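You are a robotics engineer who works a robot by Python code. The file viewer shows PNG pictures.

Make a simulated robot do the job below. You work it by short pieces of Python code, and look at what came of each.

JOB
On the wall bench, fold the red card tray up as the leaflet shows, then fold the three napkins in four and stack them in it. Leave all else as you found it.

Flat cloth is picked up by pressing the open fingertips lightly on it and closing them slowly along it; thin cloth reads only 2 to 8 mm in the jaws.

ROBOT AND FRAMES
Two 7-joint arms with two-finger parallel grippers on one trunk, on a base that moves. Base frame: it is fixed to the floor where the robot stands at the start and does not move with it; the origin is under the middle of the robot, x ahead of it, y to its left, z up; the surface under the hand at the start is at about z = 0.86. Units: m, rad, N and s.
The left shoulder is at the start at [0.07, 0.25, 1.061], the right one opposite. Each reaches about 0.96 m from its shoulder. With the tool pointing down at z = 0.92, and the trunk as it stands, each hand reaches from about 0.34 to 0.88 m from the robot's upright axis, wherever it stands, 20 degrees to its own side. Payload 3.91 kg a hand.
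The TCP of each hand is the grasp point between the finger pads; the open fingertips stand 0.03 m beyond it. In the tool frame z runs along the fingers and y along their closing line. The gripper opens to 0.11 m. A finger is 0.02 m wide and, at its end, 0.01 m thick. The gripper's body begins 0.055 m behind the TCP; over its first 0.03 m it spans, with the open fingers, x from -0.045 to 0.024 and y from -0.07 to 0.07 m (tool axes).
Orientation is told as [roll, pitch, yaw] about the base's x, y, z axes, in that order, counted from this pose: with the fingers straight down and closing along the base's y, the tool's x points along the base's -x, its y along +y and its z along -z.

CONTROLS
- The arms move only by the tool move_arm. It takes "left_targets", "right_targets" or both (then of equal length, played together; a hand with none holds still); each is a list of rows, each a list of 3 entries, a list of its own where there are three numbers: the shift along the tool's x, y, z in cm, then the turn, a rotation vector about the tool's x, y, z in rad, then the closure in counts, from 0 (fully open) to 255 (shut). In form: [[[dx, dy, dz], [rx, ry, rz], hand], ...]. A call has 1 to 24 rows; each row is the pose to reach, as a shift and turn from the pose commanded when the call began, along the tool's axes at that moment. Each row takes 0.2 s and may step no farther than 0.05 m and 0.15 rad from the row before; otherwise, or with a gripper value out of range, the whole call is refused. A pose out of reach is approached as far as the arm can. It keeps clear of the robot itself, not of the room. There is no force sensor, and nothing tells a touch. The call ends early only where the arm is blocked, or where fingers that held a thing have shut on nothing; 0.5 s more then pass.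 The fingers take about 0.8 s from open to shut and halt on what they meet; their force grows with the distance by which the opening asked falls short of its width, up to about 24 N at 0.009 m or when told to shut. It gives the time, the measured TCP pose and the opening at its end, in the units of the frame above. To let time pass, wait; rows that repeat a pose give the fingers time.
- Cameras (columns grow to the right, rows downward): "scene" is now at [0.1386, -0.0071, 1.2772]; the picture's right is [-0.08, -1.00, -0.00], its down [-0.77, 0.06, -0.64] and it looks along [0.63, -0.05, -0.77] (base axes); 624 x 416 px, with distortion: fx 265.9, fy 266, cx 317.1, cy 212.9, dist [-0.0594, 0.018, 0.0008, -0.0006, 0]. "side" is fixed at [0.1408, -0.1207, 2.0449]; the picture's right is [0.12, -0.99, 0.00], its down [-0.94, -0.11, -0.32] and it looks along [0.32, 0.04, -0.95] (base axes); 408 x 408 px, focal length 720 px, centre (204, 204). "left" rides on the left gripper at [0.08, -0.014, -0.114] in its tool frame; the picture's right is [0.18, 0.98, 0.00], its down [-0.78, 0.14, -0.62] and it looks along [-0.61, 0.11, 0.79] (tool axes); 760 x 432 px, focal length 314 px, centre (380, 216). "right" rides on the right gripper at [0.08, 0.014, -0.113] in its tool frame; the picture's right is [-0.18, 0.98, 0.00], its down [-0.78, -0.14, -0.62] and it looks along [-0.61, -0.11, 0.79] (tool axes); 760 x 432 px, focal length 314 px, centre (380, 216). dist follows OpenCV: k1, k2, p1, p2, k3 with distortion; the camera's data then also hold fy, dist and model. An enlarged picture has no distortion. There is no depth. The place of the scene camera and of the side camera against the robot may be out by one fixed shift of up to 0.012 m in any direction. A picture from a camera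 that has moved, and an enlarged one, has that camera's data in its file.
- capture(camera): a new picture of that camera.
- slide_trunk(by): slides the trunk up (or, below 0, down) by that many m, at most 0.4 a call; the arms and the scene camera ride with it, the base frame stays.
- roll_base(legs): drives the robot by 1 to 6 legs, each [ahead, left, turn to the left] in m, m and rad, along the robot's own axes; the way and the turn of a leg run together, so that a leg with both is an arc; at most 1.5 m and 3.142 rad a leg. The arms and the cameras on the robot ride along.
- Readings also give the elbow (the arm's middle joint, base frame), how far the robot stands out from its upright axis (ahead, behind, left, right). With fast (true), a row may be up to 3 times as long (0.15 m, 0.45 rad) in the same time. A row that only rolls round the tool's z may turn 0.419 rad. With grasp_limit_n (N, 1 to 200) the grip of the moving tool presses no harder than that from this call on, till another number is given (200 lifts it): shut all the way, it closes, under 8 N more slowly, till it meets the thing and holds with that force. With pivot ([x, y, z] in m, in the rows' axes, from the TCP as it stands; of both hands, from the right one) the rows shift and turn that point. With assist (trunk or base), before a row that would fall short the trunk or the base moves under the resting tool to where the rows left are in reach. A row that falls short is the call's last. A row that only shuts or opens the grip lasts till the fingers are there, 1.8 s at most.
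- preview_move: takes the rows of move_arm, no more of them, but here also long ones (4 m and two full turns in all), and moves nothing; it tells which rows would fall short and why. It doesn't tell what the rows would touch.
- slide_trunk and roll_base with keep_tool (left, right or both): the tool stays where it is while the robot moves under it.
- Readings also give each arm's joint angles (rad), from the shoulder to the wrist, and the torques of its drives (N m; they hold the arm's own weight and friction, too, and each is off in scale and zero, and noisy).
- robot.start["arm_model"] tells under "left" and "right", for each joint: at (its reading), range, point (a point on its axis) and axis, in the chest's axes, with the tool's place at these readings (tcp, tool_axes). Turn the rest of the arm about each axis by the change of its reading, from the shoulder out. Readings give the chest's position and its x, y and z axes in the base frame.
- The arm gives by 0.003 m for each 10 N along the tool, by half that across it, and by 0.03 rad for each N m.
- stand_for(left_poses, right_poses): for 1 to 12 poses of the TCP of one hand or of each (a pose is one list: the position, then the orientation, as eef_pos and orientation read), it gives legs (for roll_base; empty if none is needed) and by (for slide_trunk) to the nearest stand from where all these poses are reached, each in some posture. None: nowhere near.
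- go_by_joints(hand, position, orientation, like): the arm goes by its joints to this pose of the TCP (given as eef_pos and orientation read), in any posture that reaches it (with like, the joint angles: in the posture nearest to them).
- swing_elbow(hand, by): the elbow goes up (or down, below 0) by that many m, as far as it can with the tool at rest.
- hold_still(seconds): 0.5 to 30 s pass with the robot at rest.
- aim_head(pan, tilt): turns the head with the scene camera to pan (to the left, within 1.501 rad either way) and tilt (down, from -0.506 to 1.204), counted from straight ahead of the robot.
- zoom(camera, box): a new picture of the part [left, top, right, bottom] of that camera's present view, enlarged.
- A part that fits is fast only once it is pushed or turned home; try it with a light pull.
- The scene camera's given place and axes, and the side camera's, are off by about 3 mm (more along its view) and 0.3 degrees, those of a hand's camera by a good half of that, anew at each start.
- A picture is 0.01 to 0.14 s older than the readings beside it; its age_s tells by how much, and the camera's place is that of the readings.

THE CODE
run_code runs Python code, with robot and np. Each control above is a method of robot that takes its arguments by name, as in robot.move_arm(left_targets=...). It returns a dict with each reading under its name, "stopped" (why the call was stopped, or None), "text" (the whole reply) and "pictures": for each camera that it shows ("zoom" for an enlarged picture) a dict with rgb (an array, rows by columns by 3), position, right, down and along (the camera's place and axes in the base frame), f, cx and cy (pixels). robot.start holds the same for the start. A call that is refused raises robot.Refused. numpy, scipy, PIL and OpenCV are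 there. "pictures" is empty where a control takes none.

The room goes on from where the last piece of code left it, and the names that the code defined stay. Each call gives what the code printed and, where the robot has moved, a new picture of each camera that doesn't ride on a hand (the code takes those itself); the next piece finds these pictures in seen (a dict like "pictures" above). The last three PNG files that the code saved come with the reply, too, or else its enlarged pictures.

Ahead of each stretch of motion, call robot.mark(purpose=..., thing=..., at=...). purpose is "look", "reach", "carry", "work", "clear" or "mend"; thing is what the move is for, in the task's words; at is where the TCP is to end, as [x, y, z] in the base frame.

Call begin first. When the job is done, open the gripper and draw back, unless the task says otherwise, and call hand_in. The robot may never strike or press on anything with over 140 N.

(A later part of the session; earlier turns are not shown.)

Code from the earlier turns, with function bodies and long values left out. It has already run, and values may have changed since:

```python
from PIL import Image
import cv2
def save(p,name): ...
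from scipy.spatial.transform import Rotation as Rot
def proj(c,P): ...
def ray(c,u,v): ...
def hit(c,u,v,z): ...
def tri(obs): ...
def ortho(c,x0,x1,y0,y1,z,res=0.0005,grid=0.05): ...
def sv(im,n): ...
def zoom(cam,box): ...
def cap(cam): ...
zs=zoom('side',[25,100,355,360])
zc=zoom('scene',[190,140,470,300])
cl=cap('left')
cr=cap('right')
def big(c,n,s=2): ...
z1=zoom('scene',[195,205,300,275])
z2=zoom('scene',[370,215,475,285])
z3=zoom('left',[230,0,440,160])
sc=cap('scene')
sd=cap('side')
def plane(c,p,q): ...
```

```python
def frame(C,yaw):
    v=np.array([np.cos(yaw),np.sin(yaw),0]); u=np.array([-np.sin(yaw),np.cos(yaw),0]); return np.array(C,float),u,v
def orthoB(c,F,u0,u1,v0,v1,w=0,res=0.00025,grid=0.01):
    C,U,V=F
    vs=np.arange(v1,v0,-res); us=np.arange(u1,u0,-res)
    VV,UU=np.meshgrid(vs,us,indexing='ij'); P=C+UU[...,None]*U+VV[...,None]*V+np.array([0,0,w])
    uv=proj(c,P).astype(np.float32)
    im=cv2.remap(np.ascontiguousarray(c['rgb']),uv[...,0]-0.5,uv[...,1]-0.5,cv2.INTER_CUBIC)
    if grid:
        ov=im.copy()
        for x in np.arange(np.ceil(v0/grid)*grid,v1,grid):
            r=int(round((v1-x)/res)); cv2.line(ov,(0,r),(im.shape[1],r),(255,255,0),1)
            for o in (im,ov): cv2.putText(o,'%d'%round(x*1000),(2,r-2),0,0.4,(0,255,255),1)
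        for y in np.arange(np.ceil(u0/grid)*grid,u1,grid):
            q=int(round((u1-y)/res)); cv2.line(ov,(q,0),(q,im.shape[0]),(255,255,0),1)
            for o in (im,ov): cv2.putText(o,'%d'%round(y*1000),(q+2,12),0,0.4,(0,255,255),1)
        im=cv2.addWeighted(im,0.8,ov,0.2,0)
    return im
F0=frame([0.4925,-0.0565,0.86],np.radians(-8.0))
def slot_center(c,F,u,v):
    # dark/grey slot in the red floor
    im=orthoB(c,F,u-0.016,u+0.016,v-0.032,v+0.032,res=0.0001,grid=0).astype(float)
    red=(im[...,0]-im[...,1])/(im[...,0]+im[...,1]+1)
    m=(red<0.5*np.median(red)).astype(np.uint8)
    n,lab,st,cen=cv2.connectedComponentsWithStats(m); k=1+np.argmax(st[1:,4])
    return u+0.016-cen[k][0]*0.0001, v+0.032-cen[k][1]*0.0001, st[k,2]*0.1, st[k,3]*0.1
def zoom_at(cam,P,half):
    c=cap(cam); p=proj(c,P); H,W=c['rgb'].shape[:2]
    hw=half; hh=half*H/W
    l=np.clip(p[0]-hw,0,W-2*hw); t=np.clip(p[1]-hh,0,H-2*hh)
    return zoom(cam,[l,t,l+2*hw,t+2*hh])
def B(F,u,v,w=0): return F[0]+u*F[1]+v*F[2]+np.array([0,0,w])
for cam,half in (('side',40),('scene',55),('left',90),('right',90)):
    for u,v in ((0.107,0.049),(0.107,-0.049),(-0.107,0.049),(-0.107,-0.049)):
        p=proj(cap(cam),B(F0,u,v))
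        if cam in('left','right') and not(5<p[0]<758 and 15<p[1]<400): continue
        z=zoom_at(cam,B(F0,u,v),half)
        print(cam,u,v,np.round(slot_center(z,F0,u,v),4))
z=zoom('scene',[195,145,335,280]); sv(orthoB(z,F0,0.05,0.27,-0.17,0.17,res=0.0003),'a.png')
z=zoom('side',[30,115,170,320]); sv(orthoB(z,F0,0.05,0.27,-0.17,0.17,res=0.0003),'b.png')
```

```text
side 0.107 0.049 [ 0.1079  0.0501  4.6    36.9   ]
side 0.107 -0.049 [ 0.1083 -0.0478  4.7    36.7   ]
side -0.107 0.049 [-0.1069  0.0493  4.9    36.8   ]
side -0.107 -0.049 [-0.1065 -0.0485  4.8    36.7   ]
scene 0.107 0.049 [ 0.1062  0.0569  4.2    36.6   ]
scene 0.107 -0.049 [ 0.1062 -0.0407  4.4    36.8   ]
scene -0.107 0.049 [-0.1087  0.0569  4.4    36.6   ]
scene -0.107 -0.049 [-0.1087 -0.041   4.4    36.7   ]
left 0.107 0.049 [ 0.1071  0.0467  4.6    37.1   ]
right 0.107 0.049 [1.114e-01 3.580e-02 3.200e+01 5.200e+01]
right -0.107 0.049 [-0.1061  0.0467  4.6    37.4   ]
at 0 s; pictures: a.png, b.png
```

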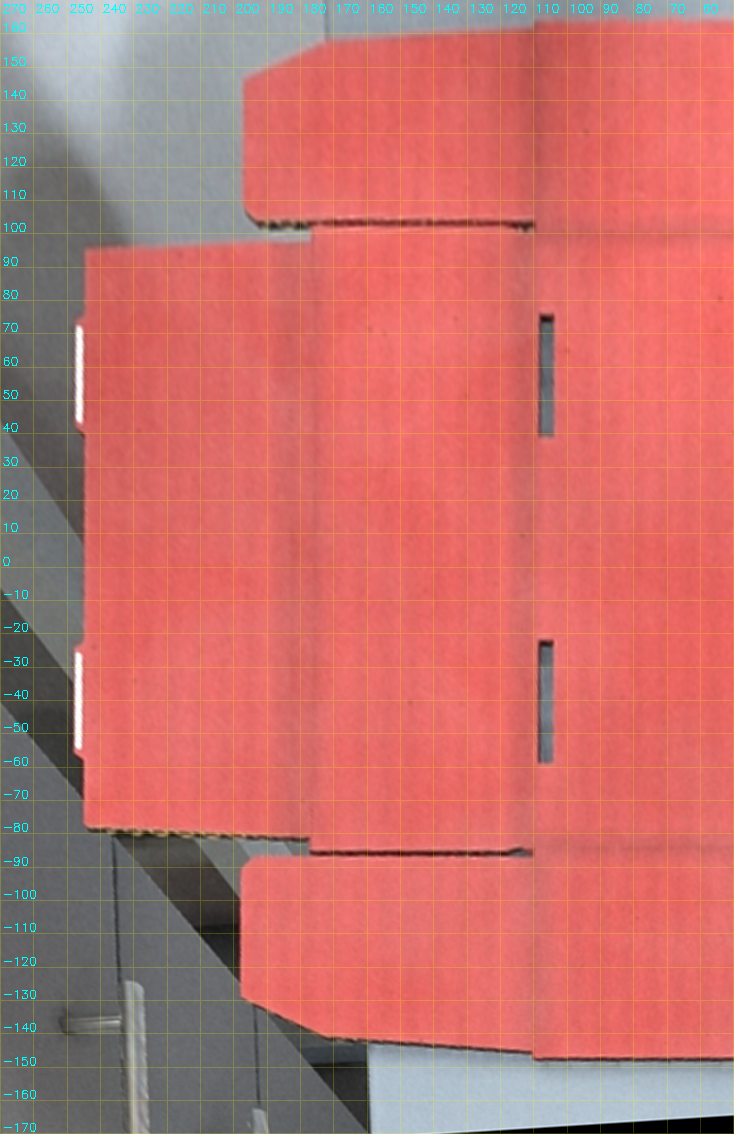

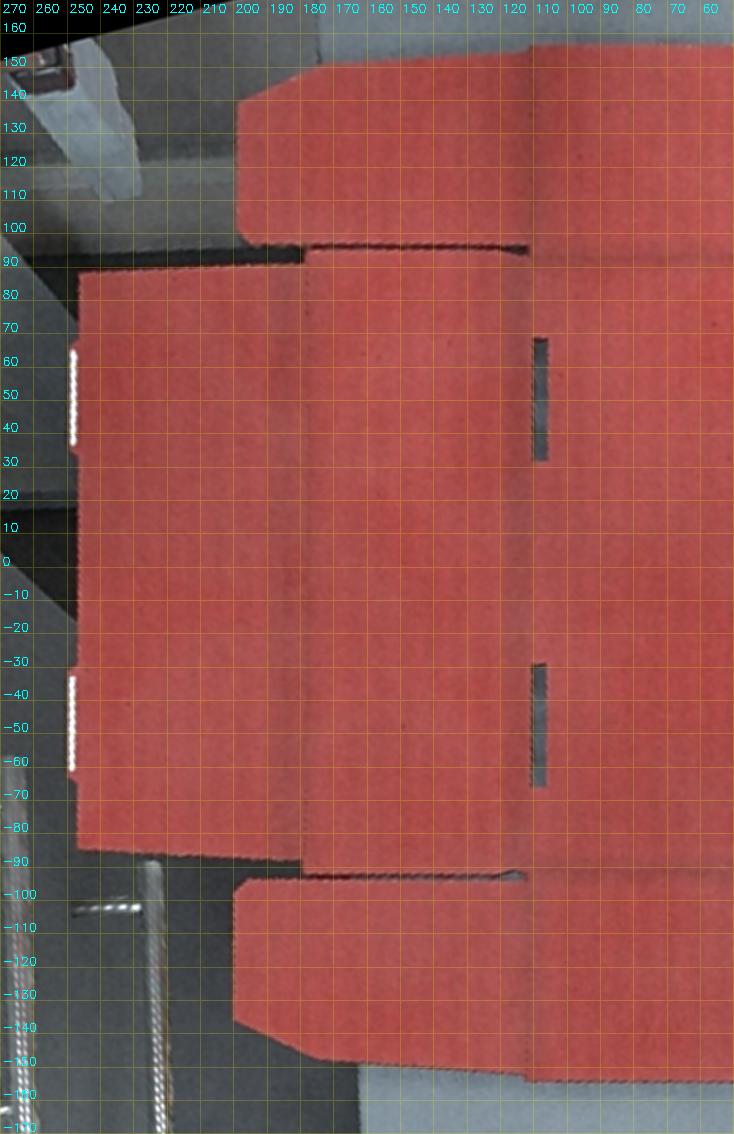

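```python
R0=np.diag([-1.,1.,-1.])
D=np.radians
def ori(r,p,y): return Rot.from_euler('xyz',[r,p,y]).as_matrix()@R0
def rpy(R): return Rot.from_matrix(R@R0.T).as_euler('xyz')
last=robot.start
cmd={h:[np.array(last[h+'_eef_pos']),ori(*last[h+'_orientation']),0] for h in('left','right')}
def cnt(op): return int(round(np.clip(255*(1-op/0.11),0,255)))
def row(h,p,R,g):
    p0,Rc,_=cmd[h]
    return [list(map(float,100*Rc.T@(np.array(p)-p0))),list(map(float,Rot.from_matrix(Rc.T@R).as_rotvec())),int(g)]
def prev(h,poses):
    r=robot.preview_move(**{h+'_targets':[row(h,p,R,0) for p,R in poses]}); return r['text']
def tip(P,R): return np.array(P)-0.03*R[:,2]   # TCP for a fingertip centre at P
# arm model
AM=robot.start['arm_model']
def fk(h,q,chest=None):
    m=AM[h]; pts=np.array(m['point'],float); ax=np.array(m['axis'],float); T=np.eye(4); P=[]
    for i in range(7):
        P.append(T[:3,:3]@pts[i]+T[:3,3])
        Rm=Rot.from_rotvec(ax[i]/np.linalg.norm(ax[i])*(q[i]-m['at'][i])).as_matrix()
        A=np.eye(4);A[:3,:3]=Rm;A[:3,3]=pts[i]-Rm@pts[i]; T=T@A
    tcp=T[:3,:3]@np.array(m['tcp'])+T[:3,3]; Rt=T[:3,:3]@np.array(m['tool_axes']).T
    cp,ca=chest if chest is not None else (np.array(last['chest position']),np.array(last['chest axes']).T)
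    return cp+ca@tcp, ca@Rt, np.array(P)@ca.T+cp
from scipy.optimize import least_squares
def ik(h,p,R,q0,chest=None):
    rg=np.array(AM[h]['range'])
    def f(q):
        a,b,_=fk(h,q,chest); return np.r_[(a-p)*10,Rot.from_matrix(b@R.T).as_rotvec()*2,(q-q0)*0.02]
    s=least_squares(f,np.clip(q0,rg[:,0]+0.051,rg[:,1]-0.051),bounds=(rg[:,0]+0.05,rg[:,1]-0.05))
    return s.x,np.linalg.norm(s.fun[:3])/10,np.linalg.norm(s.fun[3:6])/2
print(fk('left',last['left_joint angles'])[0])
# leaflet top-left corner, assuming it lies in the vertical plane through the bottom-left corner
d=ray(sc,276,7); n=np.array([np.sin(D(7.6)),np.cos(D(7.6)),0]); p0=np.array([0.715,0.053,0.86]); c0=sc['position']-np.array([0.006,-0.002,0])
print('leaflet top left',c0+d*((p0-c0)@n)/(d@n))
F1=frame([0.47,0.046,0.862],D(-6))
Rb=ori(D(-12),D(30),D(-6)); Rf=ori(D(-12),D(-30),D(-6)); print(Rb[:,2],Rf[:,2])
print(prev('left',[(tip(B(F1,0.095,0.18,0.02),Rb),Rb),(tip(B(F1,0.095,0.145,-0.02),Rb),Rb),(tip(B(F1,0.095,0.07,0.04),Rb),Rb)]))
print(prev('left',[(tip(B(F1,0.095,-0.19,0.02),Rf),Rf),(tip(B(F1,0.095,-0.145,-0.02),Rf),Rf),(tip(B(F1,0.095,-0.07,0.04),Rf),Rf)]))
Rv=ori(0,0,D(-8))
print(prev('right',[(tip(B(F0,-0.05,0,0),Rv),Rv),(tip(B(F1,-0.05,0,0),Rv),Rv)]))
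```

```text
[0.55379905 0.1710326  1.09754498]
leaflet top left [0.87045967 0.03225725 1.123694  ]
[-0.50812729 -0.1556506  -0.84710067] [ 0.46466191 -0.25789486 -0.84710067]
every row is in reach
left hand would fall short: row 1, 2, 3 (row 1: joint 4 at its end (1 is at the shoulder); short by 0.129 m and 0.227 rad; the last pose is in reach with the trunk moved by -0.15 m; with assist the robot looks for a place from which the rows are in reach)
every row is in reach
at 0 s; pictures: scene, side
```

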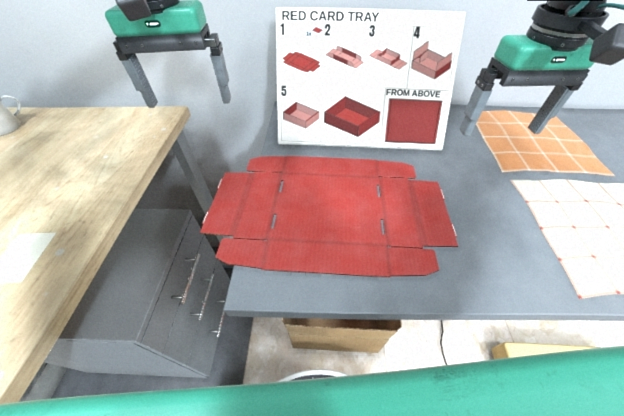

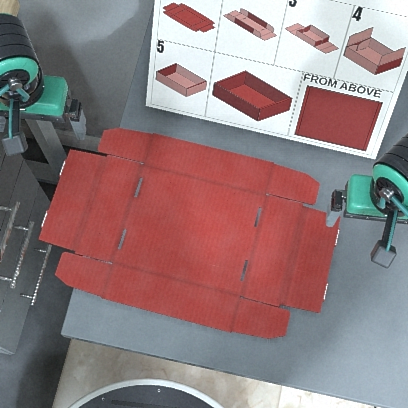

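```python
F1=frame([0.45,0.048,0.862],D(-6)); F2=frame([0.55,0.0375,0.862],D(-6))
Rb=ori(D(-5),D(27),D(-6)); Rf=ori(0,D(-27),D(-6)); Rv6=ori(0,0,D(-6))
Lb=[(tip(B(F1,0.095,0.175,0.02),Rb),Rb),(tip(B(F1,0.095,0.148,-0.02),Rb),Rb),(tip(B(F1,0.095,0.07,0.04),Rb),Rb)]
Lf=[(tip(B(F2,0.095,-0.175,0.02),Rf),Rf),(tip(B(F2,0.095,-0.148,-0.02),Rf),Rf),(tip(B(F2,0.095,-0.07,0.04),Rf),Rf)]
Rr=[(tip(B(F,-0.05,0,0),Rv6),Rv6) for F in (F0,F1,F2)]
pl=lambda L:[list(map(float,np.r_[p,rpy(R)])) for p,R in L]
print(robot.stand_for(left_poses=pl(Lb+Lf))['text'])
for dx,dz in ((0,0.12),(0,0.18),(0,0.24),(0.07,0),(0.09,0),(0.06,0.1)):
    s=np.array([dx,0,-dz])
    print(dx,dz,prev('left',[(p+s,R) for p,R in Lb])[:150],'|',prev('left',[(p+s,R) for p,R in Lf])[:200],'|',prev('right',[(p+s,R) for p,R in Rr])[:100])
    q=np.array(last['left_joint angles'])
    for p,R in (Lb[0],Lf[0]):
        q,e,ea=ik('left',p+s,R,q); print('   ',q.round(2),round(e,3),round(ea,3))
```

```text
legs: [[0.075, 0.0, 0.0], [0.0, 0.0, -0.262]]
by: 0.3
0 0.12 every row is in reach | left hand would fall short: row 1 (row 1: joint 4 at its end (1 is at the shoulder); short by 0.057 m and 0.07 rad; another posture of the arm reaches the last pose; with assist the robot looks for a  | every row is in reach
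    [ 1.54  0.33 -1.81  1.07 -1.13  1.67 -2.51] 0.0 0.0
    [ 1.16  0.76 -1.55  2.46 -2.35  1.67 -1.58] 0.027 0.096
0 0.18 every row is in reach | every row is in reach | every row is in reach
    [ 1.45  0.3  -1.84  1.   -1.17  1.6  -2.56] 0.0 0.0
    [ 1.07  0.81 -1.71  2.46 -2.63  1.56 -1.54] 0.008 0.021
0 0.24 every row is in reach | every row is in reach | every row is in reach
    [ 1.37  0.25 -1.85  0.9  -1.2   1.55 -2.62] 0.0 0.0
    [ 0.97  0.81 -1.78  2.38 -2.81  1.47 -1.53] 0.0 0.0
0.07 0 every row is in reach | every row is in reach | every row is in reach
    [ 1.65  0.14 -1.76  0.63 -1.12  1.93 -2.7 ] 0.0 0.0
    [ 1.54  0.83 -1.48  2.45 -2.    1.6  -1.65] 0.0 0.0
0.09 0 every row is in reach | every row is in reach | every row is in reach
    [ 1.66  0.02 -1.92  0.38 -1.01  1.96 -2.85] 0.0 0.001
    [ 1.61  0.83 -1.55  2.39 -1.99  1.53 -1.67] 0.0 0.0
0.06 0.1 every row is in reach | every row is in reach | every row is in reach
    [ 1.53  0.16 -1.79  0.68 -1.15  1.79 -2.71] 0.0 0.0
    [ 1.3   0.83 -1.59  2.44 -2.33  1.55 -1.62] 0.0 0.0
at 0 s; pictures: scene, side
```

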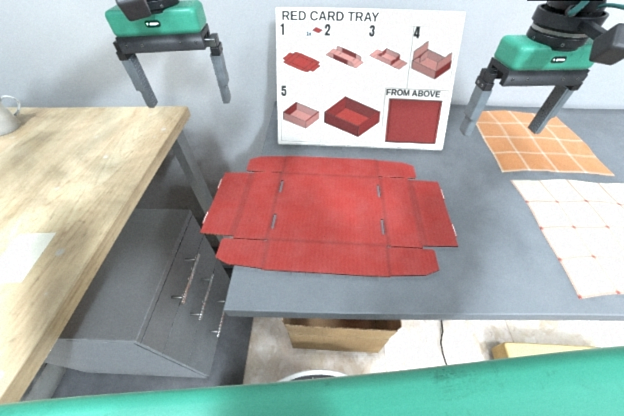

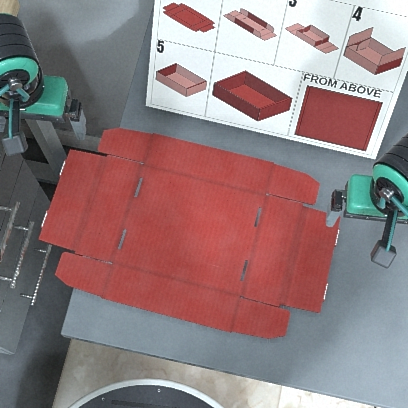

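```python
robot.mark(purpose='reach',thing='red card tray',at=list(map(float,B(F0,-0.05,0,0.03))))
last=robot.slide_trunk(by=0.24,keep_tool='both'); print(last['text'])
def sync(hs=('left','right')):
    for h in hs: cmd[h][0]=np.array(last[h+'_eef_pos']); cmd[h][1]=ori(*last[h+'_orientation'])
sync()
from scipy.spatial.transform import Slerp
def seg(a,b,n):
    s=Slerp([0,1],Rot.from_matrix([a[1],b[1]]))
    return [(a[0]+(b[0]-a[0])*t,s(t).as_matrix(),a[2]+(b[2]-a[2])*t) for t in np.arange(1,n+1)/n]
def path(h,wps,start=None,step=0.04,astep=0.13):
    """wps: (pos,R,grip[,step]) -> rows as world poses"""
    cur=start if start is not None else cmd[h]; cur=(np.array(cur[0]),cur[1],cur[2]); out=[]
    for w in wps:
        nx=(np.array(w[0],float),w[1] if w[1] is not None else cur[1],w[2] if w[2] is not None else cur[2])
        st=w[3] if len(w)>3 else step
        ang=Rot.from_matrix(cur[1].T@nx[1]).magnitude()
        n=max(1,int(np.ceil(np.linalg.norm(nx[0]-cur[0])/st-1e-6)),int(np.ceil(ang/astep-1e-6)))
        out+=seg(cur,nx,n); cur=nx
    return out
def rep():
    for h in('left','right'):
        p=np.array(last[h+'_eef_pos']); R=ori(*last[h+'_orientation'])
        print(h,p.round(4),'err mm',((p-cmd[h][0])*1000).round(1),'rpy',np.degrees(last[h+'_orientation']).round(1),'aerr',round(np.degrees(Rot.from_matrix(R@cmd[h][1].T).magnitude()),2),'open',last[h+'_opening'])
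        print('    q',np.round(last[h+'_joint angles'],2),'tau',np.round(last[h+'_joint torques'],1))
    print('t',last['time_s'],'stopped',last['stopped'],'chest',last['chest position'])
def run(L=None,R=None,quiet=False,**kw):
    global last
    P={k:list(v) for k,v in(('left',L),('right',R)) if v}
    n=max(len(v) for v in P.values())
    for k in P: P[k]+= [P[k][-1]]*(n-len(P[k]))
    nc=int(np.ceil(n/24)); ch=int(np.ceil(n/nc))
    for i in range(0,n,ch):
        args={k+'_targets':[row(k,p,Rm,round(g)) for p,Rm,g in P[k][i:i+ch]] for k in P}
        last=robot.move_arm(**args,**kw)
        for k in P:
            p,Rm,g=P[k][min(i+ch,n)-1]; cmd[k]=[np.array(p),Rm,g]
        extra=[l for l in last['text'].split('\n') if not l.startswith(('left_','right_','time_s','trunk travel','robot x','stands out','chest','head pan'))]
        if extra and not quiet: print(extra)
        if last['stopped']:
            print('STOPPED',last['stopped']); rep(); return False
    if not quiet: rep()
    return True
def pv(L=None,R=None):
    for k,v in(('left',L),('right',R)):
        if v:
            idx=np.unique(np.linspace(0,len(v)-1,min(24,len(v))).round().astype(int))
            print(k,len(v),robot.preview_move(**{k+'_targets':[row(k,v[i][0],v[i][1],0) for i in idx]})['text'][:400])
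```

```text
time_s: 4.1
left_eef_pos: [0.5579, 0.1711, 1.0949]
left_orientation: [0.005, 0.002, 0.002]
left_opening: 0.1099
left_joint angles: [1.789, 0.693, -1.885, 1.869, -1.463, 1.36, -2.002]
left_joint torques: [21.42, 0.37, 9.58, -1.37, 0.27, -0.07, -0.17]
left_elbow: [0.3839, 0.491, 1.363]
right_eef_pos: [0.4743, -0.3288, 1.0695]
right_orientation: [0.002, 0.002, 0.0]
right_opening: 0.1099
right_joint angles: [1.995, 1.124, -2.189, 2.128, -1.539, 1.279, -2.197]
right_joint torques: [20.74, -5.32, 7.22, 0.11, 0.11, 0.08, 0.01]
right_elbow: [0.2462, -0.604, 1.367]
trunk travel left (down, up): [-0.736, 0.204]
robot x, y, heading: [-0.0007, 0.0003, 0.002]
stands out: [0.61, 0.29, 0.57, 0.69]
chest position: [0.0047, -0.0007, 1.2999]
chest axes: [[1.0, 0.0, -0.0036], [0.0, 1.0, 0.0006], [0.0036, -0.0006, 1.0]]
head pan, tilt: [-0.075, 0.878]
at 4 s; pictures: scene, side
```

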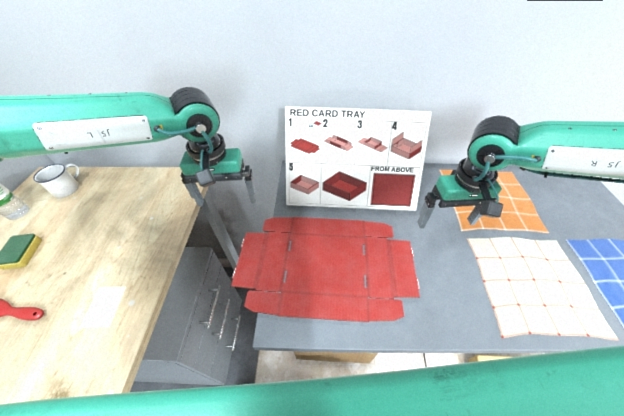

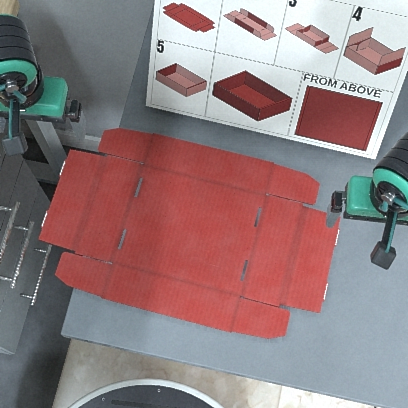

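```python
F0=frame([0.4901,-0.0557,0.862],D(-8.0))
Rv=ori(0,0,D(-8))
g=cnt(0.08)
P=path('right',[(tip(B(F0,-0.08,0,0.08),Rv),Rv,g),(tip(B(F0,-0.05,0,0.03),Rv),Rv,g,0.03),(tip(B(F0,-0.05,0,0.008),Rv),Rv,g,0.012)])
robot.mark(purpose='reach',thing='red card tray',at=list(map(float,tip(B(F0,-0.05,0,0),Rv))))
run(R=P)
cr=cap('right'); big(cr,'a.png',2)
for u,v in ((0.107,0.049),(-0.107,0.049),(0.107,-0.049),(-0.107,-0.049)):
    p=proj(cr,B(F0,u,v)); print(p)
    if 20<p[0]<740 and 30<p[1]<400:
        z=zoom_at('right',B(F0,u,v),100); print(u,v,np.round(slot_center(z,F0,u,v),4))
```

```text
["right joints allow a turn about the tool's z of: [4.712, -1.396]"]
left [0.5574 0.1717 1.0951] err mm [-0.5  0.6  0.2] rpy [0.2 0.2 0.1] aerr 0.08 open 0.1099
    q [ 1.79  0.69 -1.88  1.87 -1.46  1.36 -2.  ] tau [20.3  0.1  9.  -1.9  0.2 -0.2 -0.1]
right [ 0.4825 -0.1047  0.9022] err mm [-0.6  0.5  2.2] rpy [ 0.   0.  -7.9] aerr 0.09 open 0.08
    q [ 1.58  0.47 -2.16  1.91 -1.78  1.02 -1.51] tau [29.1  0.1  6.6  2.5  0.2  0.  -0. ]
t 7.1 stopped None chest [0.0054, 0.0003, 1.2999]
[658.74373343 193.24737647]
0.107 0.049 [ 0.1062  0.0568  4.6    37.8   ]
[309.08811852 240.61889319]
-0.107 0.049 [-1.143e-01  3.460e-02  2.540e+01  5.280e+01]
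[747.7172518   -8.59325482]
[244.20048928  89.44318478]
-0.107 -0.049 [-0.105  -0.0768 32.     10.8   ]
at 7 s; pictures: scene, side, a.png
```

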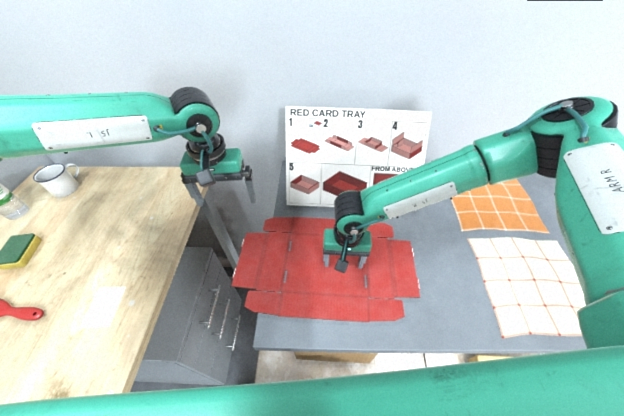

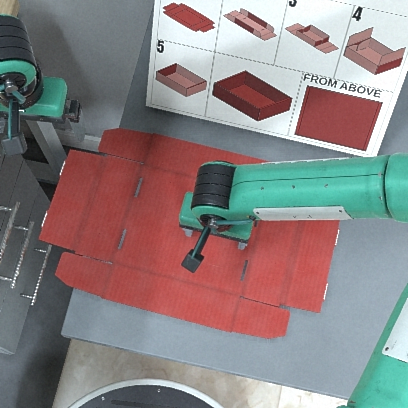

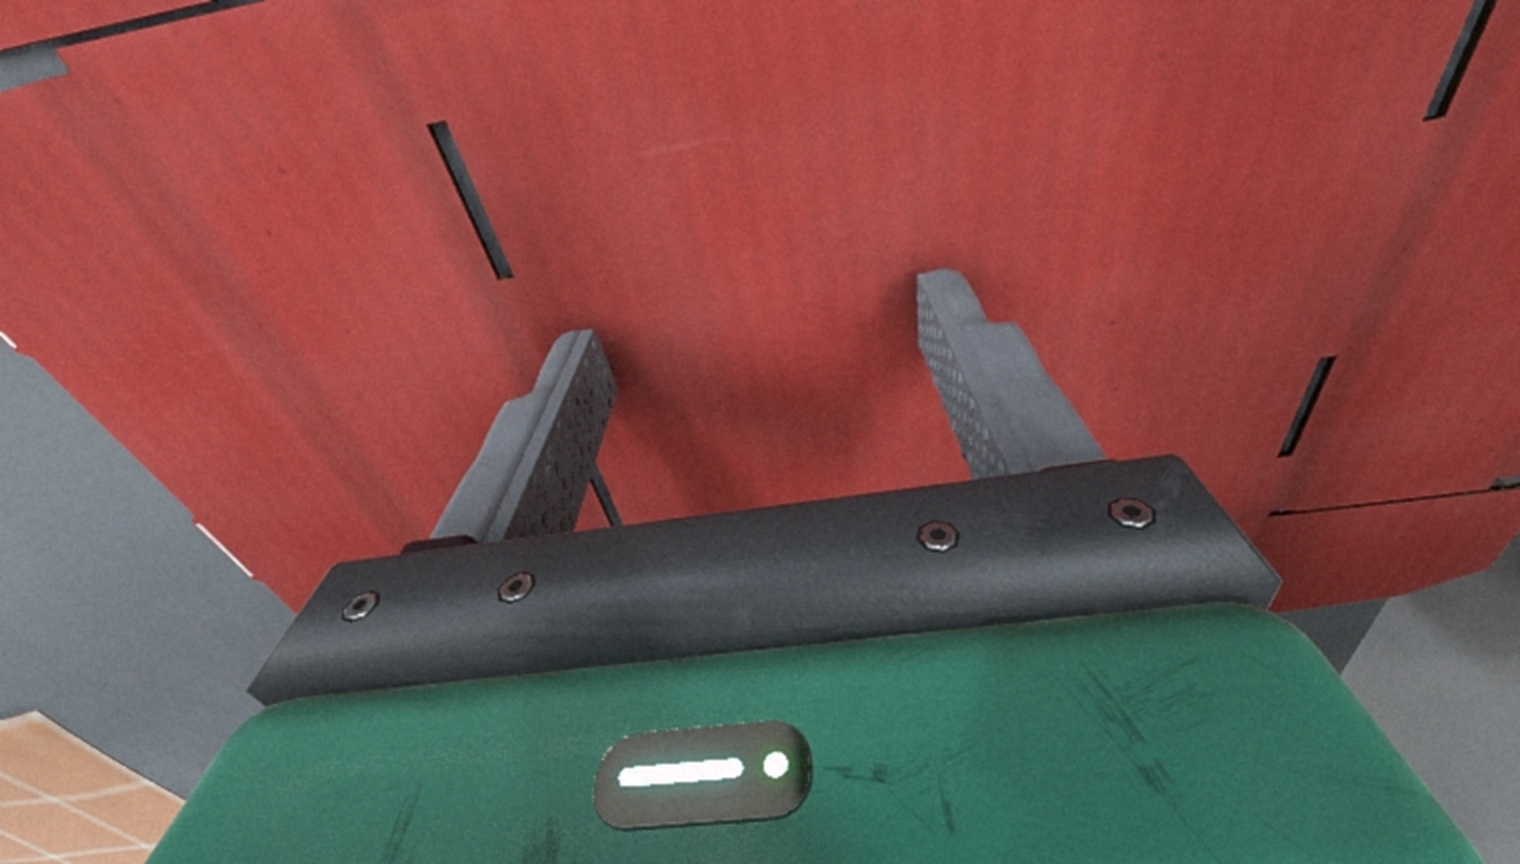

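```python
def fitpose(c,pts,F):
    # pts: (u,v,w,px,py): returns offset and small rotations of the blank as seen by that camera
    pts=np.array(pts,float)
    def f(x):
        Rm=Rot.from_rotvec(x[3:]).as_matrix()
        P=(pts[:,0:1]*F[1]+pts[:,1:2]*F[2]+pts[:,2:3]*np.array([0,0,1.]))@Rm.T+F[0]+x[:3]
        return np.r_[(proj(c,P)-pts[:,3:5]).ravel(),x[3:5]/0.01*0.5]
    s=least_squares(f,np.zeros(6)); return s.x,s.fun
su,sv_,sw,sl=0.1074,0.0489,0.00235,0.0184
pts=[(-su-sw,-sv_-sl,0,428/2,124/2),(-su+sw,-sv_-sl,0,445/2,121/2),(-su+sw,-sv_+sl,0,513/2,276/2),(-su-sw,-sv_+sl,0,499/2,279/2),
(su-sw,sv_-sl,0,1321/2,357/2),(su+sw,sv_-sl,0,1337/2,357/2),(su+sw,sv_+sl,0,1292/2,456/2),(su-sw,sv_+sl,0,1278/2,457/2),(su-sw,-sv_+sl,0,1423/2,120/2),(su+sw,-sv_+sl,0,1443/2,118/2)]
x,r=fitpose(cr,pts,F0); print((x[:3]*1000).round(1),np.degrees(x[3:]).round(2),r.round(1))
pr=np.array(last['right_eef_pos']);Rr_=ori(*last['right_orientation'])
for sy in(-1,1):
  for sx in (-1,1):
    print(sx,sy,2*proj(cr,pr+Rr_@np.array([0.008*sx,0.04*sy,0.03])))
print(cr['position'],pr+Rr_@np.array([0.08,0.014,-0.113]))
big(zoom('scene',[305,225,390,282]),'a.png')
```

```text
[ 4.1 -5.   3.6] [ 0.04 -0.21 -0.2 ] [-0.7  0.2  0.7 -0.3  1.   0.1 -0.7  0.1 -0.7  0.5  0.4 -0.8  0.4  0.1
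 -0.7  0.6 -0.8  0.3  1.  -0.7  0.  -0.2]
-1 -1 [624.99769621 387.62971385]
1 -1 [606.00465178 337.10317812]
-1 1 [919.61248168 342.35318211]
1 1 [918.06113512 286.09570799]
[ 0.405  -0.0801  1.0156] [ 0.40518643 -0.0798281   1.0152    ]
at 7 s; pictures: a.png
```

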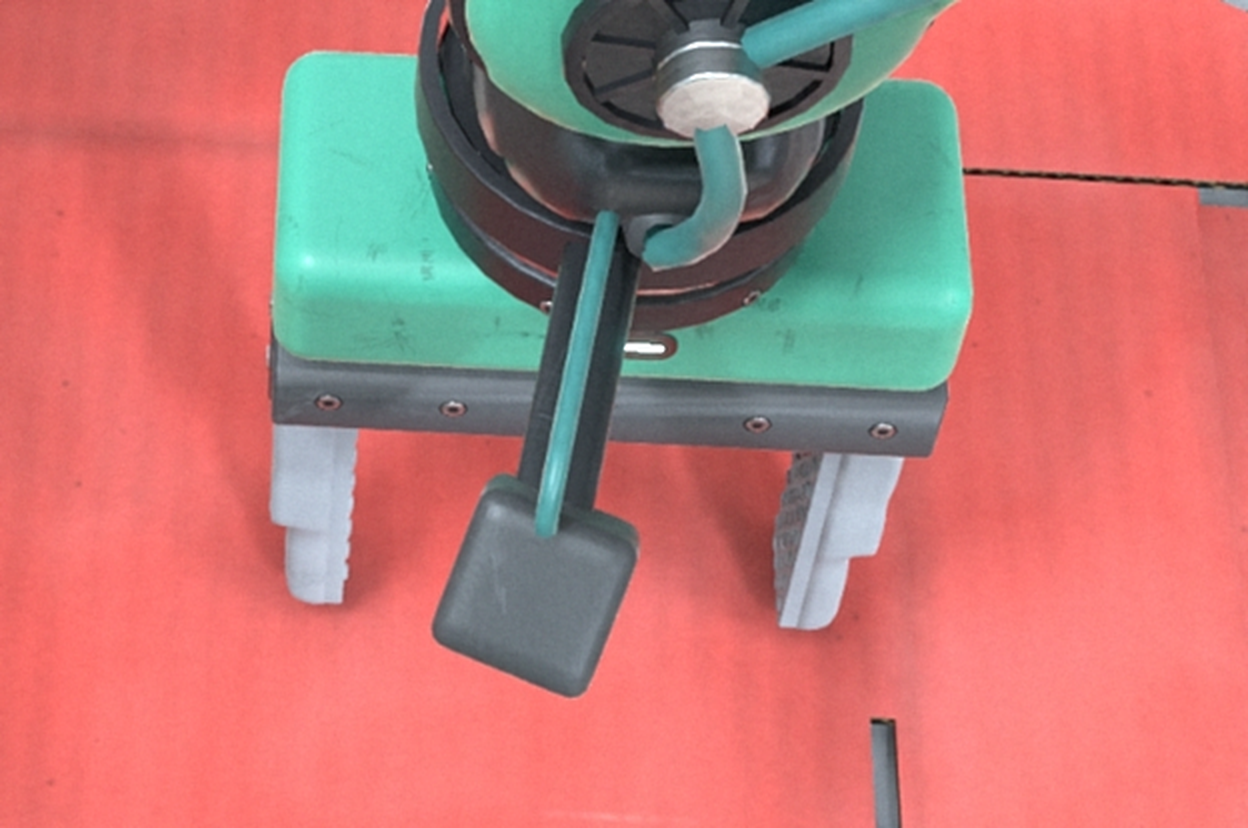

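```python
def jac_force(h,tau0,r=None):
    r=r or last
    q=np.array(r[h+'_joint angles']); p,Rm,_=fk(h,q); J=np.zeros((3,7))
    for i in range(7):
        dq=q.copy(); dq[i]+=1e-4; J[:,i]=(fk(h,dq)[0]-p)/1e-4
    dt=np.array(r[h+'_joint torques'])-np.array(tau0)
    return np.linalg.lstsq(J.T,dt,rcond=None)[0].round(1)
tau0=last['right_joint torques']
z0=last['right_eef_pos'][2]-cmd['right'][0][2]
for dz in (0.006,0.003,0.002,0.002):
    run(R=path('right',[(cmd['right'][0]-[0,0,dz],None,None,0.003)]),quiet=True)
    e=last['right_eef_pos'][2]-cmd['right'][0][2]; f=jac_force('right',tau0)
    print(cmd['right'][0].round(4),last['right_eef_pos'],round(e*1000,1),f,np.round(last['right_joint torques'],1))
    if e-z0>0.0015 or f[2]<-7: break
cr=cap('right'); big(cr,'a.png',2)
```

```text
[ 0.4831 -0.1052  0.894 ] [0.4821, -0.105, 0.8966] 2.6 [ 1.6  2.7 -5.7] [27.2 -0.8  6.4  1.8 -0.1 -0.1  0. ]
[ 0.4831 -0.1052  0.891 ] [0.4821, -0.1047, 0.8964] 5.4 [  2.7   4.4 -12.6] [24.5 -1.   5.5  1.1 -0.1 -0.3  0. ]
at 8 s; pictures: scene, side, a.png
```

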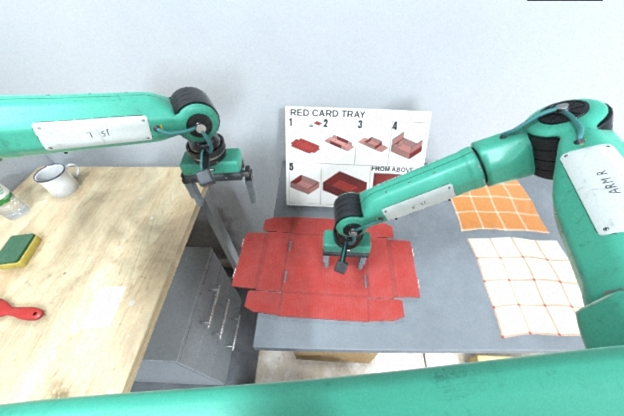

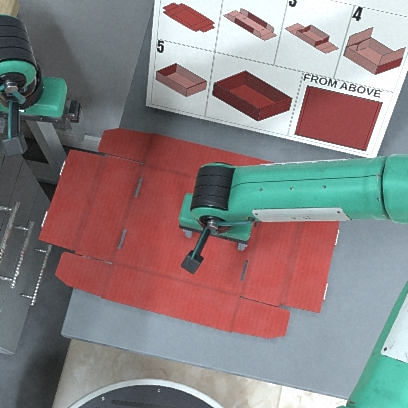

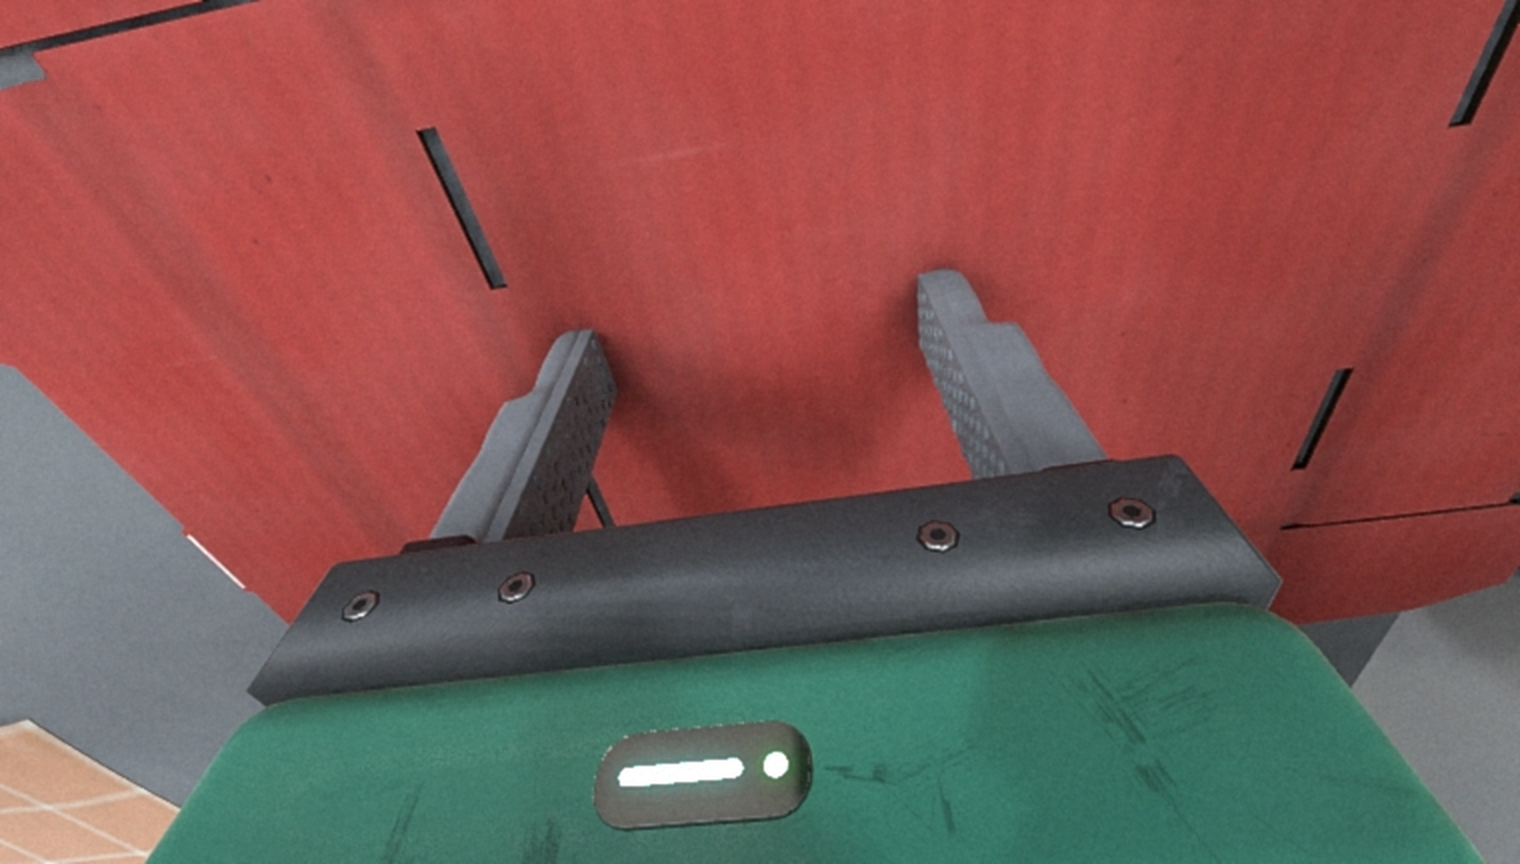

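```python
def yawof(F): return np.arctan2(F[2][1],F[2][0])
def carry(h,Fa,Fb,pose=None):
    p,Rm=(cmd[h][0],cmd[h][1]) if pose is None else pose
    Q=Rot.from_euler('z',yawof(Fb)-yawof(Fa)).as_matrix()
    return Fb[0]+Q@(p-Fa[0]),Q@Rm
p1,R1=carry('right',F0,F1)
PR=path('right',[(p1,R1,None,0.013)])
PL=path('left',[(tip(B(F1,0.097,0.18,0.05),Rb),Rb,255,0.02)])
pv(PL,PR)
robot.mark(purpose='work',thing='red card tray',at=list(map(float,p1)))
run(L=PL,R=PR)
cl=cap('left'); big(cl,'a.png',2); cr=cap('right'); big(cr,'b.png',2)
z=zoom('side',[0,110,300,380]); sv(orthoB(z,F1,-0.27,0.30,-0.2,0.2,res=0.0005,grid=0.02),'c.png')
```

```text
left 10 every row is in reach
right 9 every row is in reach
["left joints allow a turn about the tool's z of: [0.349, -5.76]", "right joints allow a turn about the tool's z of: [5.061, -1.571]"]
left [0.6518 0.127  0.94  ] err mm [-1.1  0.2  1.4] rpy [-4.8 26.9 -6. ] aerr 0.21 open 0.0
    q [ 1.42  0.28 -1.85  0.97 -1.18  1.57 -2.58] tau [27.4  1.8  6.8 -0.1  0.5  0.1 -0.1]
right [ 0.4425 -0.0015  0.896 ] err mm [-2.3  0.2  5. ] rpy [-0.3 -0.3 -5.9] aerr 0.42 open 0.08
    q [ 1.52  0.22 -2.11  1.86 -1.8   1.07 -1.32] tau [24.2 -1.   5.4  2.5  0.1 -0.5  0.1]
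t 11.4 stopped None chest [0.0055, 0.0002, 1.3005]
at 11 s; pictures: scene, side, a.png, b.png, c.png
```

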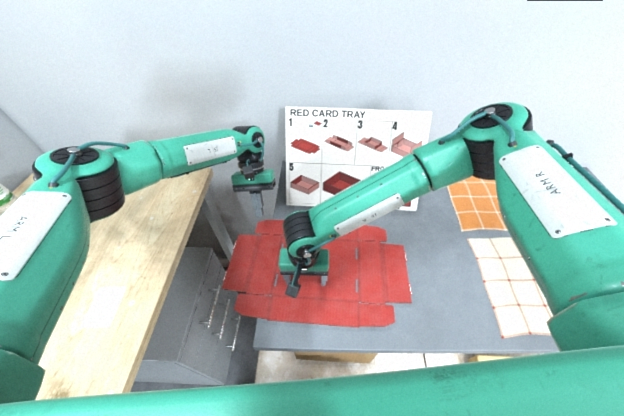

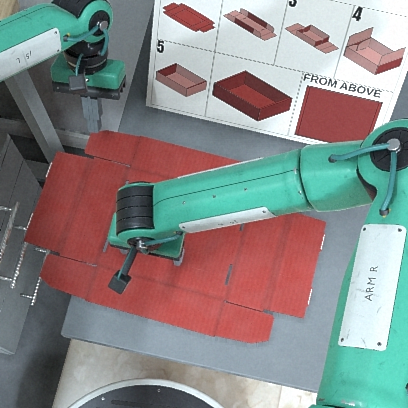

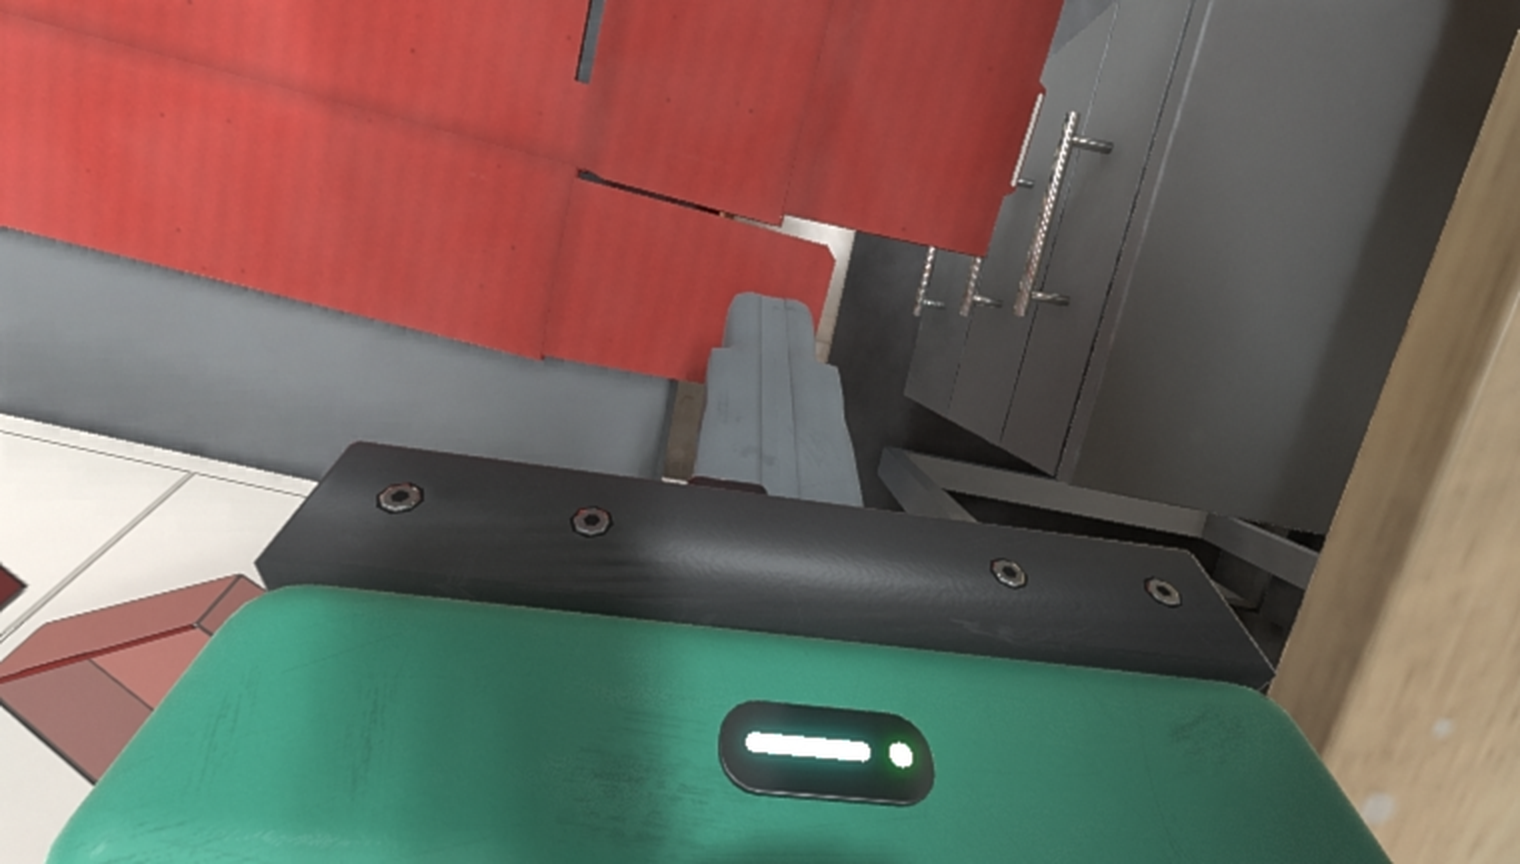

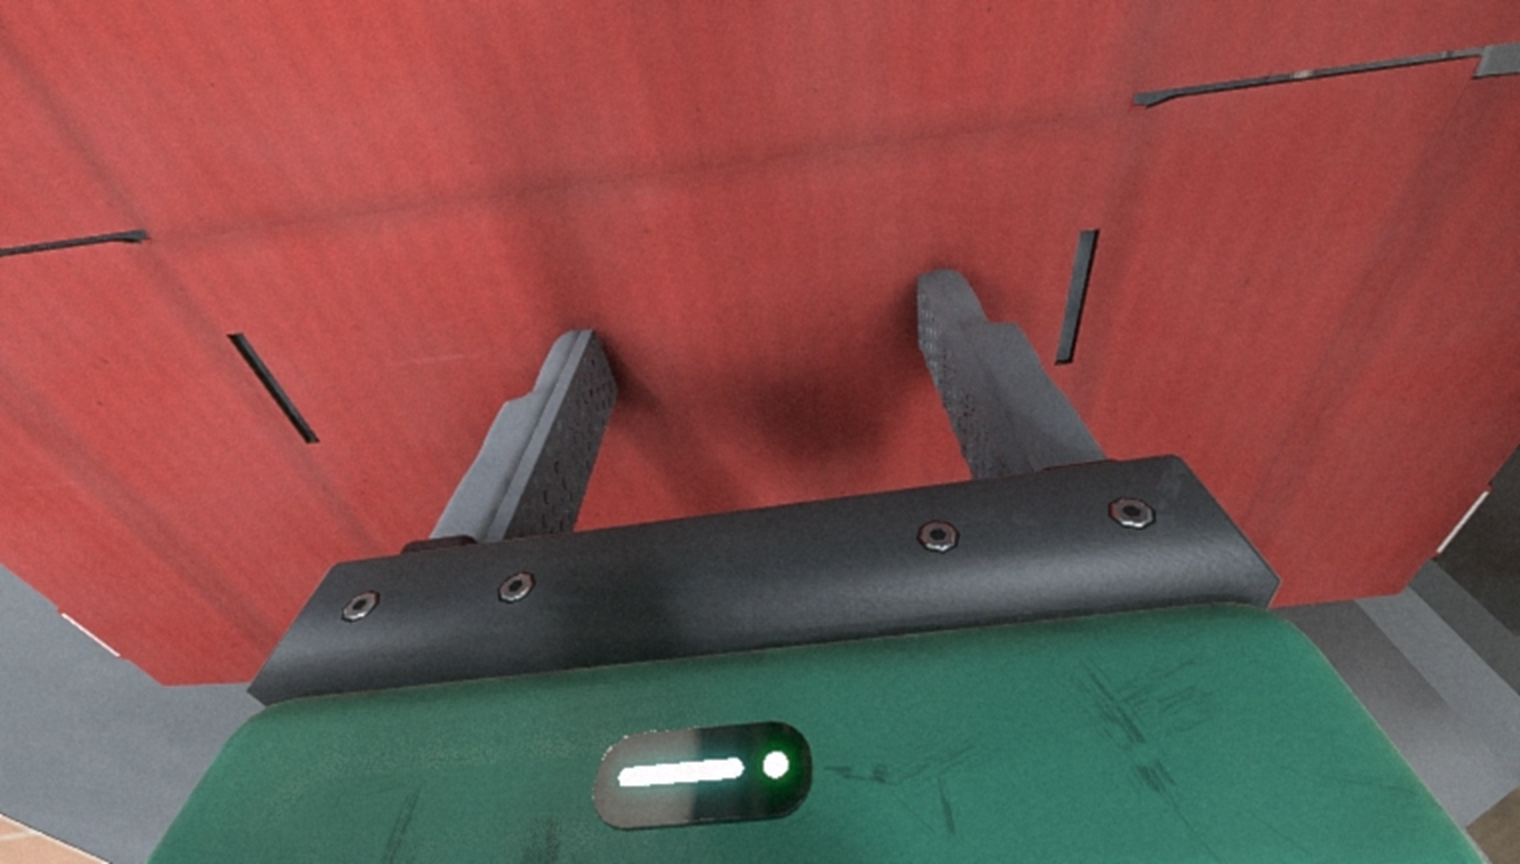

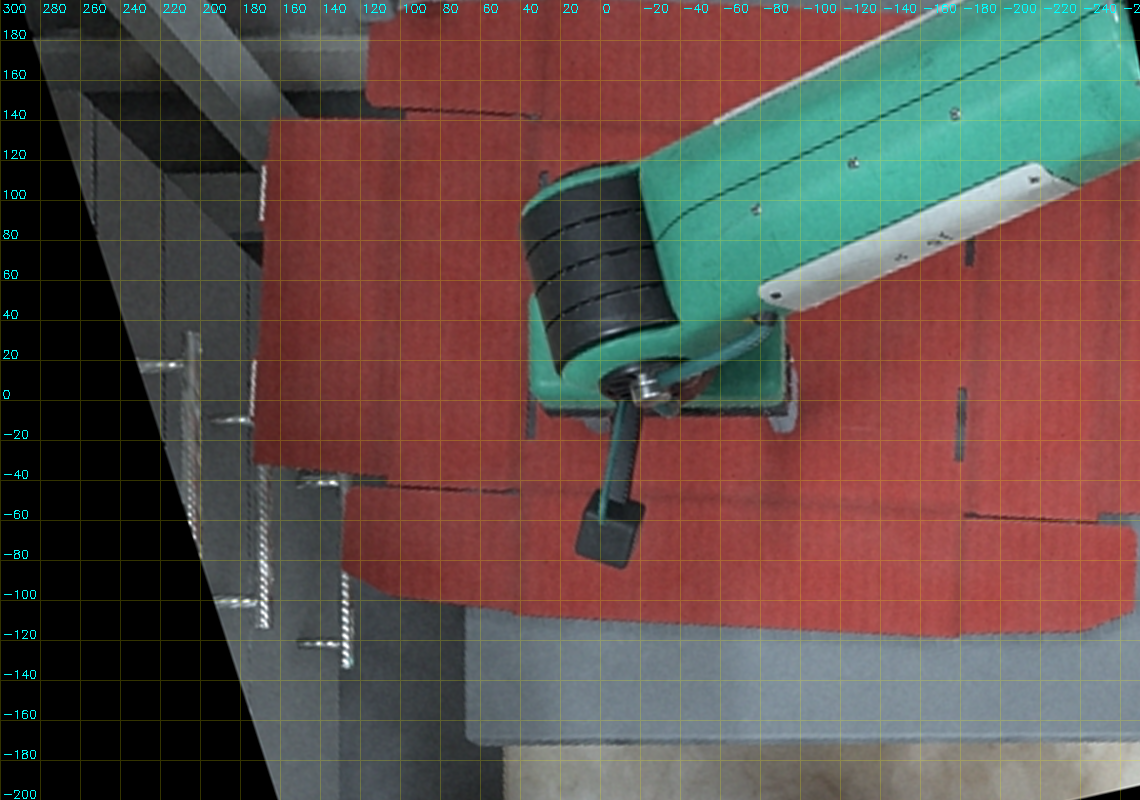

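```python
def fit2d(c,pts,F,z=None):
    pts=np.array(pts,float)
    def mk(x): return frame([x[0],x[1],x[3] if z is None else z],x[2])
    def f(x):
        G=mk(x); P=G[0]+pts[:,0:1]*G[1]+pts[:,1:2]*G[2]+pts[:,2:3]*np.array([0,0,1.])
        return np.r_[(proj(c,P)-pts[:,3:5]).ravel(),(x[3]-F[0][2])/0.005*0.3]
    s=least_squares(f,[F[0][0],F[0][1],yawof(F),F[0][2]]); G=mk(s.x)
    print('fit',G[0].round(4),round(np.degrees(s.x[2]),2),'res',s.fun[:-1].round(1)); return G
Fa=frame([0.484,-0.027,0.862],D(-8.7))
Gr=fit2d(cr,[(-su,-sv_-sl,0,235/2,334/2),(-su,-sv_+sl,0,312/2,442/2),(su,-sv_-sl,0,1089/2,230/2),(su,-sv_+sl,0,1063/2,363/2)],Fa)
Gl=fit2d(cl,[(su,sv_+sl,0,582/2,81/2),(0.111,0.1555,0,543/2,360/2),(0.2455,0.087,0,987/2,256/2),(0.178,0.094,0,780/2,225/2)],Fa)
z=zoom('side',[0,110,300,380])
for u,v in ((-0.107,-0.049),):
    print(np.round(slot_center(z,Fa,u,v),4))
Ft=frame([0.488,0.047,0.862],D(-7))
for tl,rl in ((22,-14),(25,-12),(28,-12)):
    Rb2=ori(D(rl),D(tl),D(-7))
    print(tl,'back',prev('left',[(tip(B(Ft,0.097,0.175,0.02),Rb2),Rb2),(tip(B(Ft,0.097,0.15,-0.022),Rb2),Rb2),(tip(B(Ft,0.095,0.07,0.04),Rb2),Rb2)])[:200])
for tl,rl in ((18,0),(22,0),(22,-20),(22,10),(26,0)):
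    Rf2=ori(D(rl),D(-tl),D(-7))
    print(tl,rl,'front',prev('left',[(tip(B(Ft,0.097,-0.175,0.02),Rf2),Rf2),(tip(B(Ft,0.097,-0.15,-0.022),Rf2),Rf2),(tip(B(Ft,0.095,-0.07,0.04),Rf2),Rf2)])[:250])
```

```text
fit [ 0.4862 -0.0372  0.8656] -8.81 res [-0.7 -0.3  0.9  0.2  0.1 -0.3 -0.2  0.4]
fit [ 0.4829 -0.0315  0.8664] -8.65 res [ 0.  -0.1 -0.2  0.2 -0.4 -0.2  0.6  0.1]
[-0.1117 -0.0493  5.2    35.4   ]
22 back every row is in reach
25 back every row is in reach
28 back every row is in reach
18 0 front every row is in reach
22 0 front every row is in reach
22 -20 front every row is in reach
22 10 front every row is in reach
26 0 front left hand would fall short: row 2 (row 2: joint 3, 5 at its end (1 is at the shoulder); short by 0.013 m and 0.017 rad; another posture of the arm reaches the last pose; with assist the robot looks for a place from which the rows are in reach)
at 11 s; pictures: scene, side, 109_zoom.png
```

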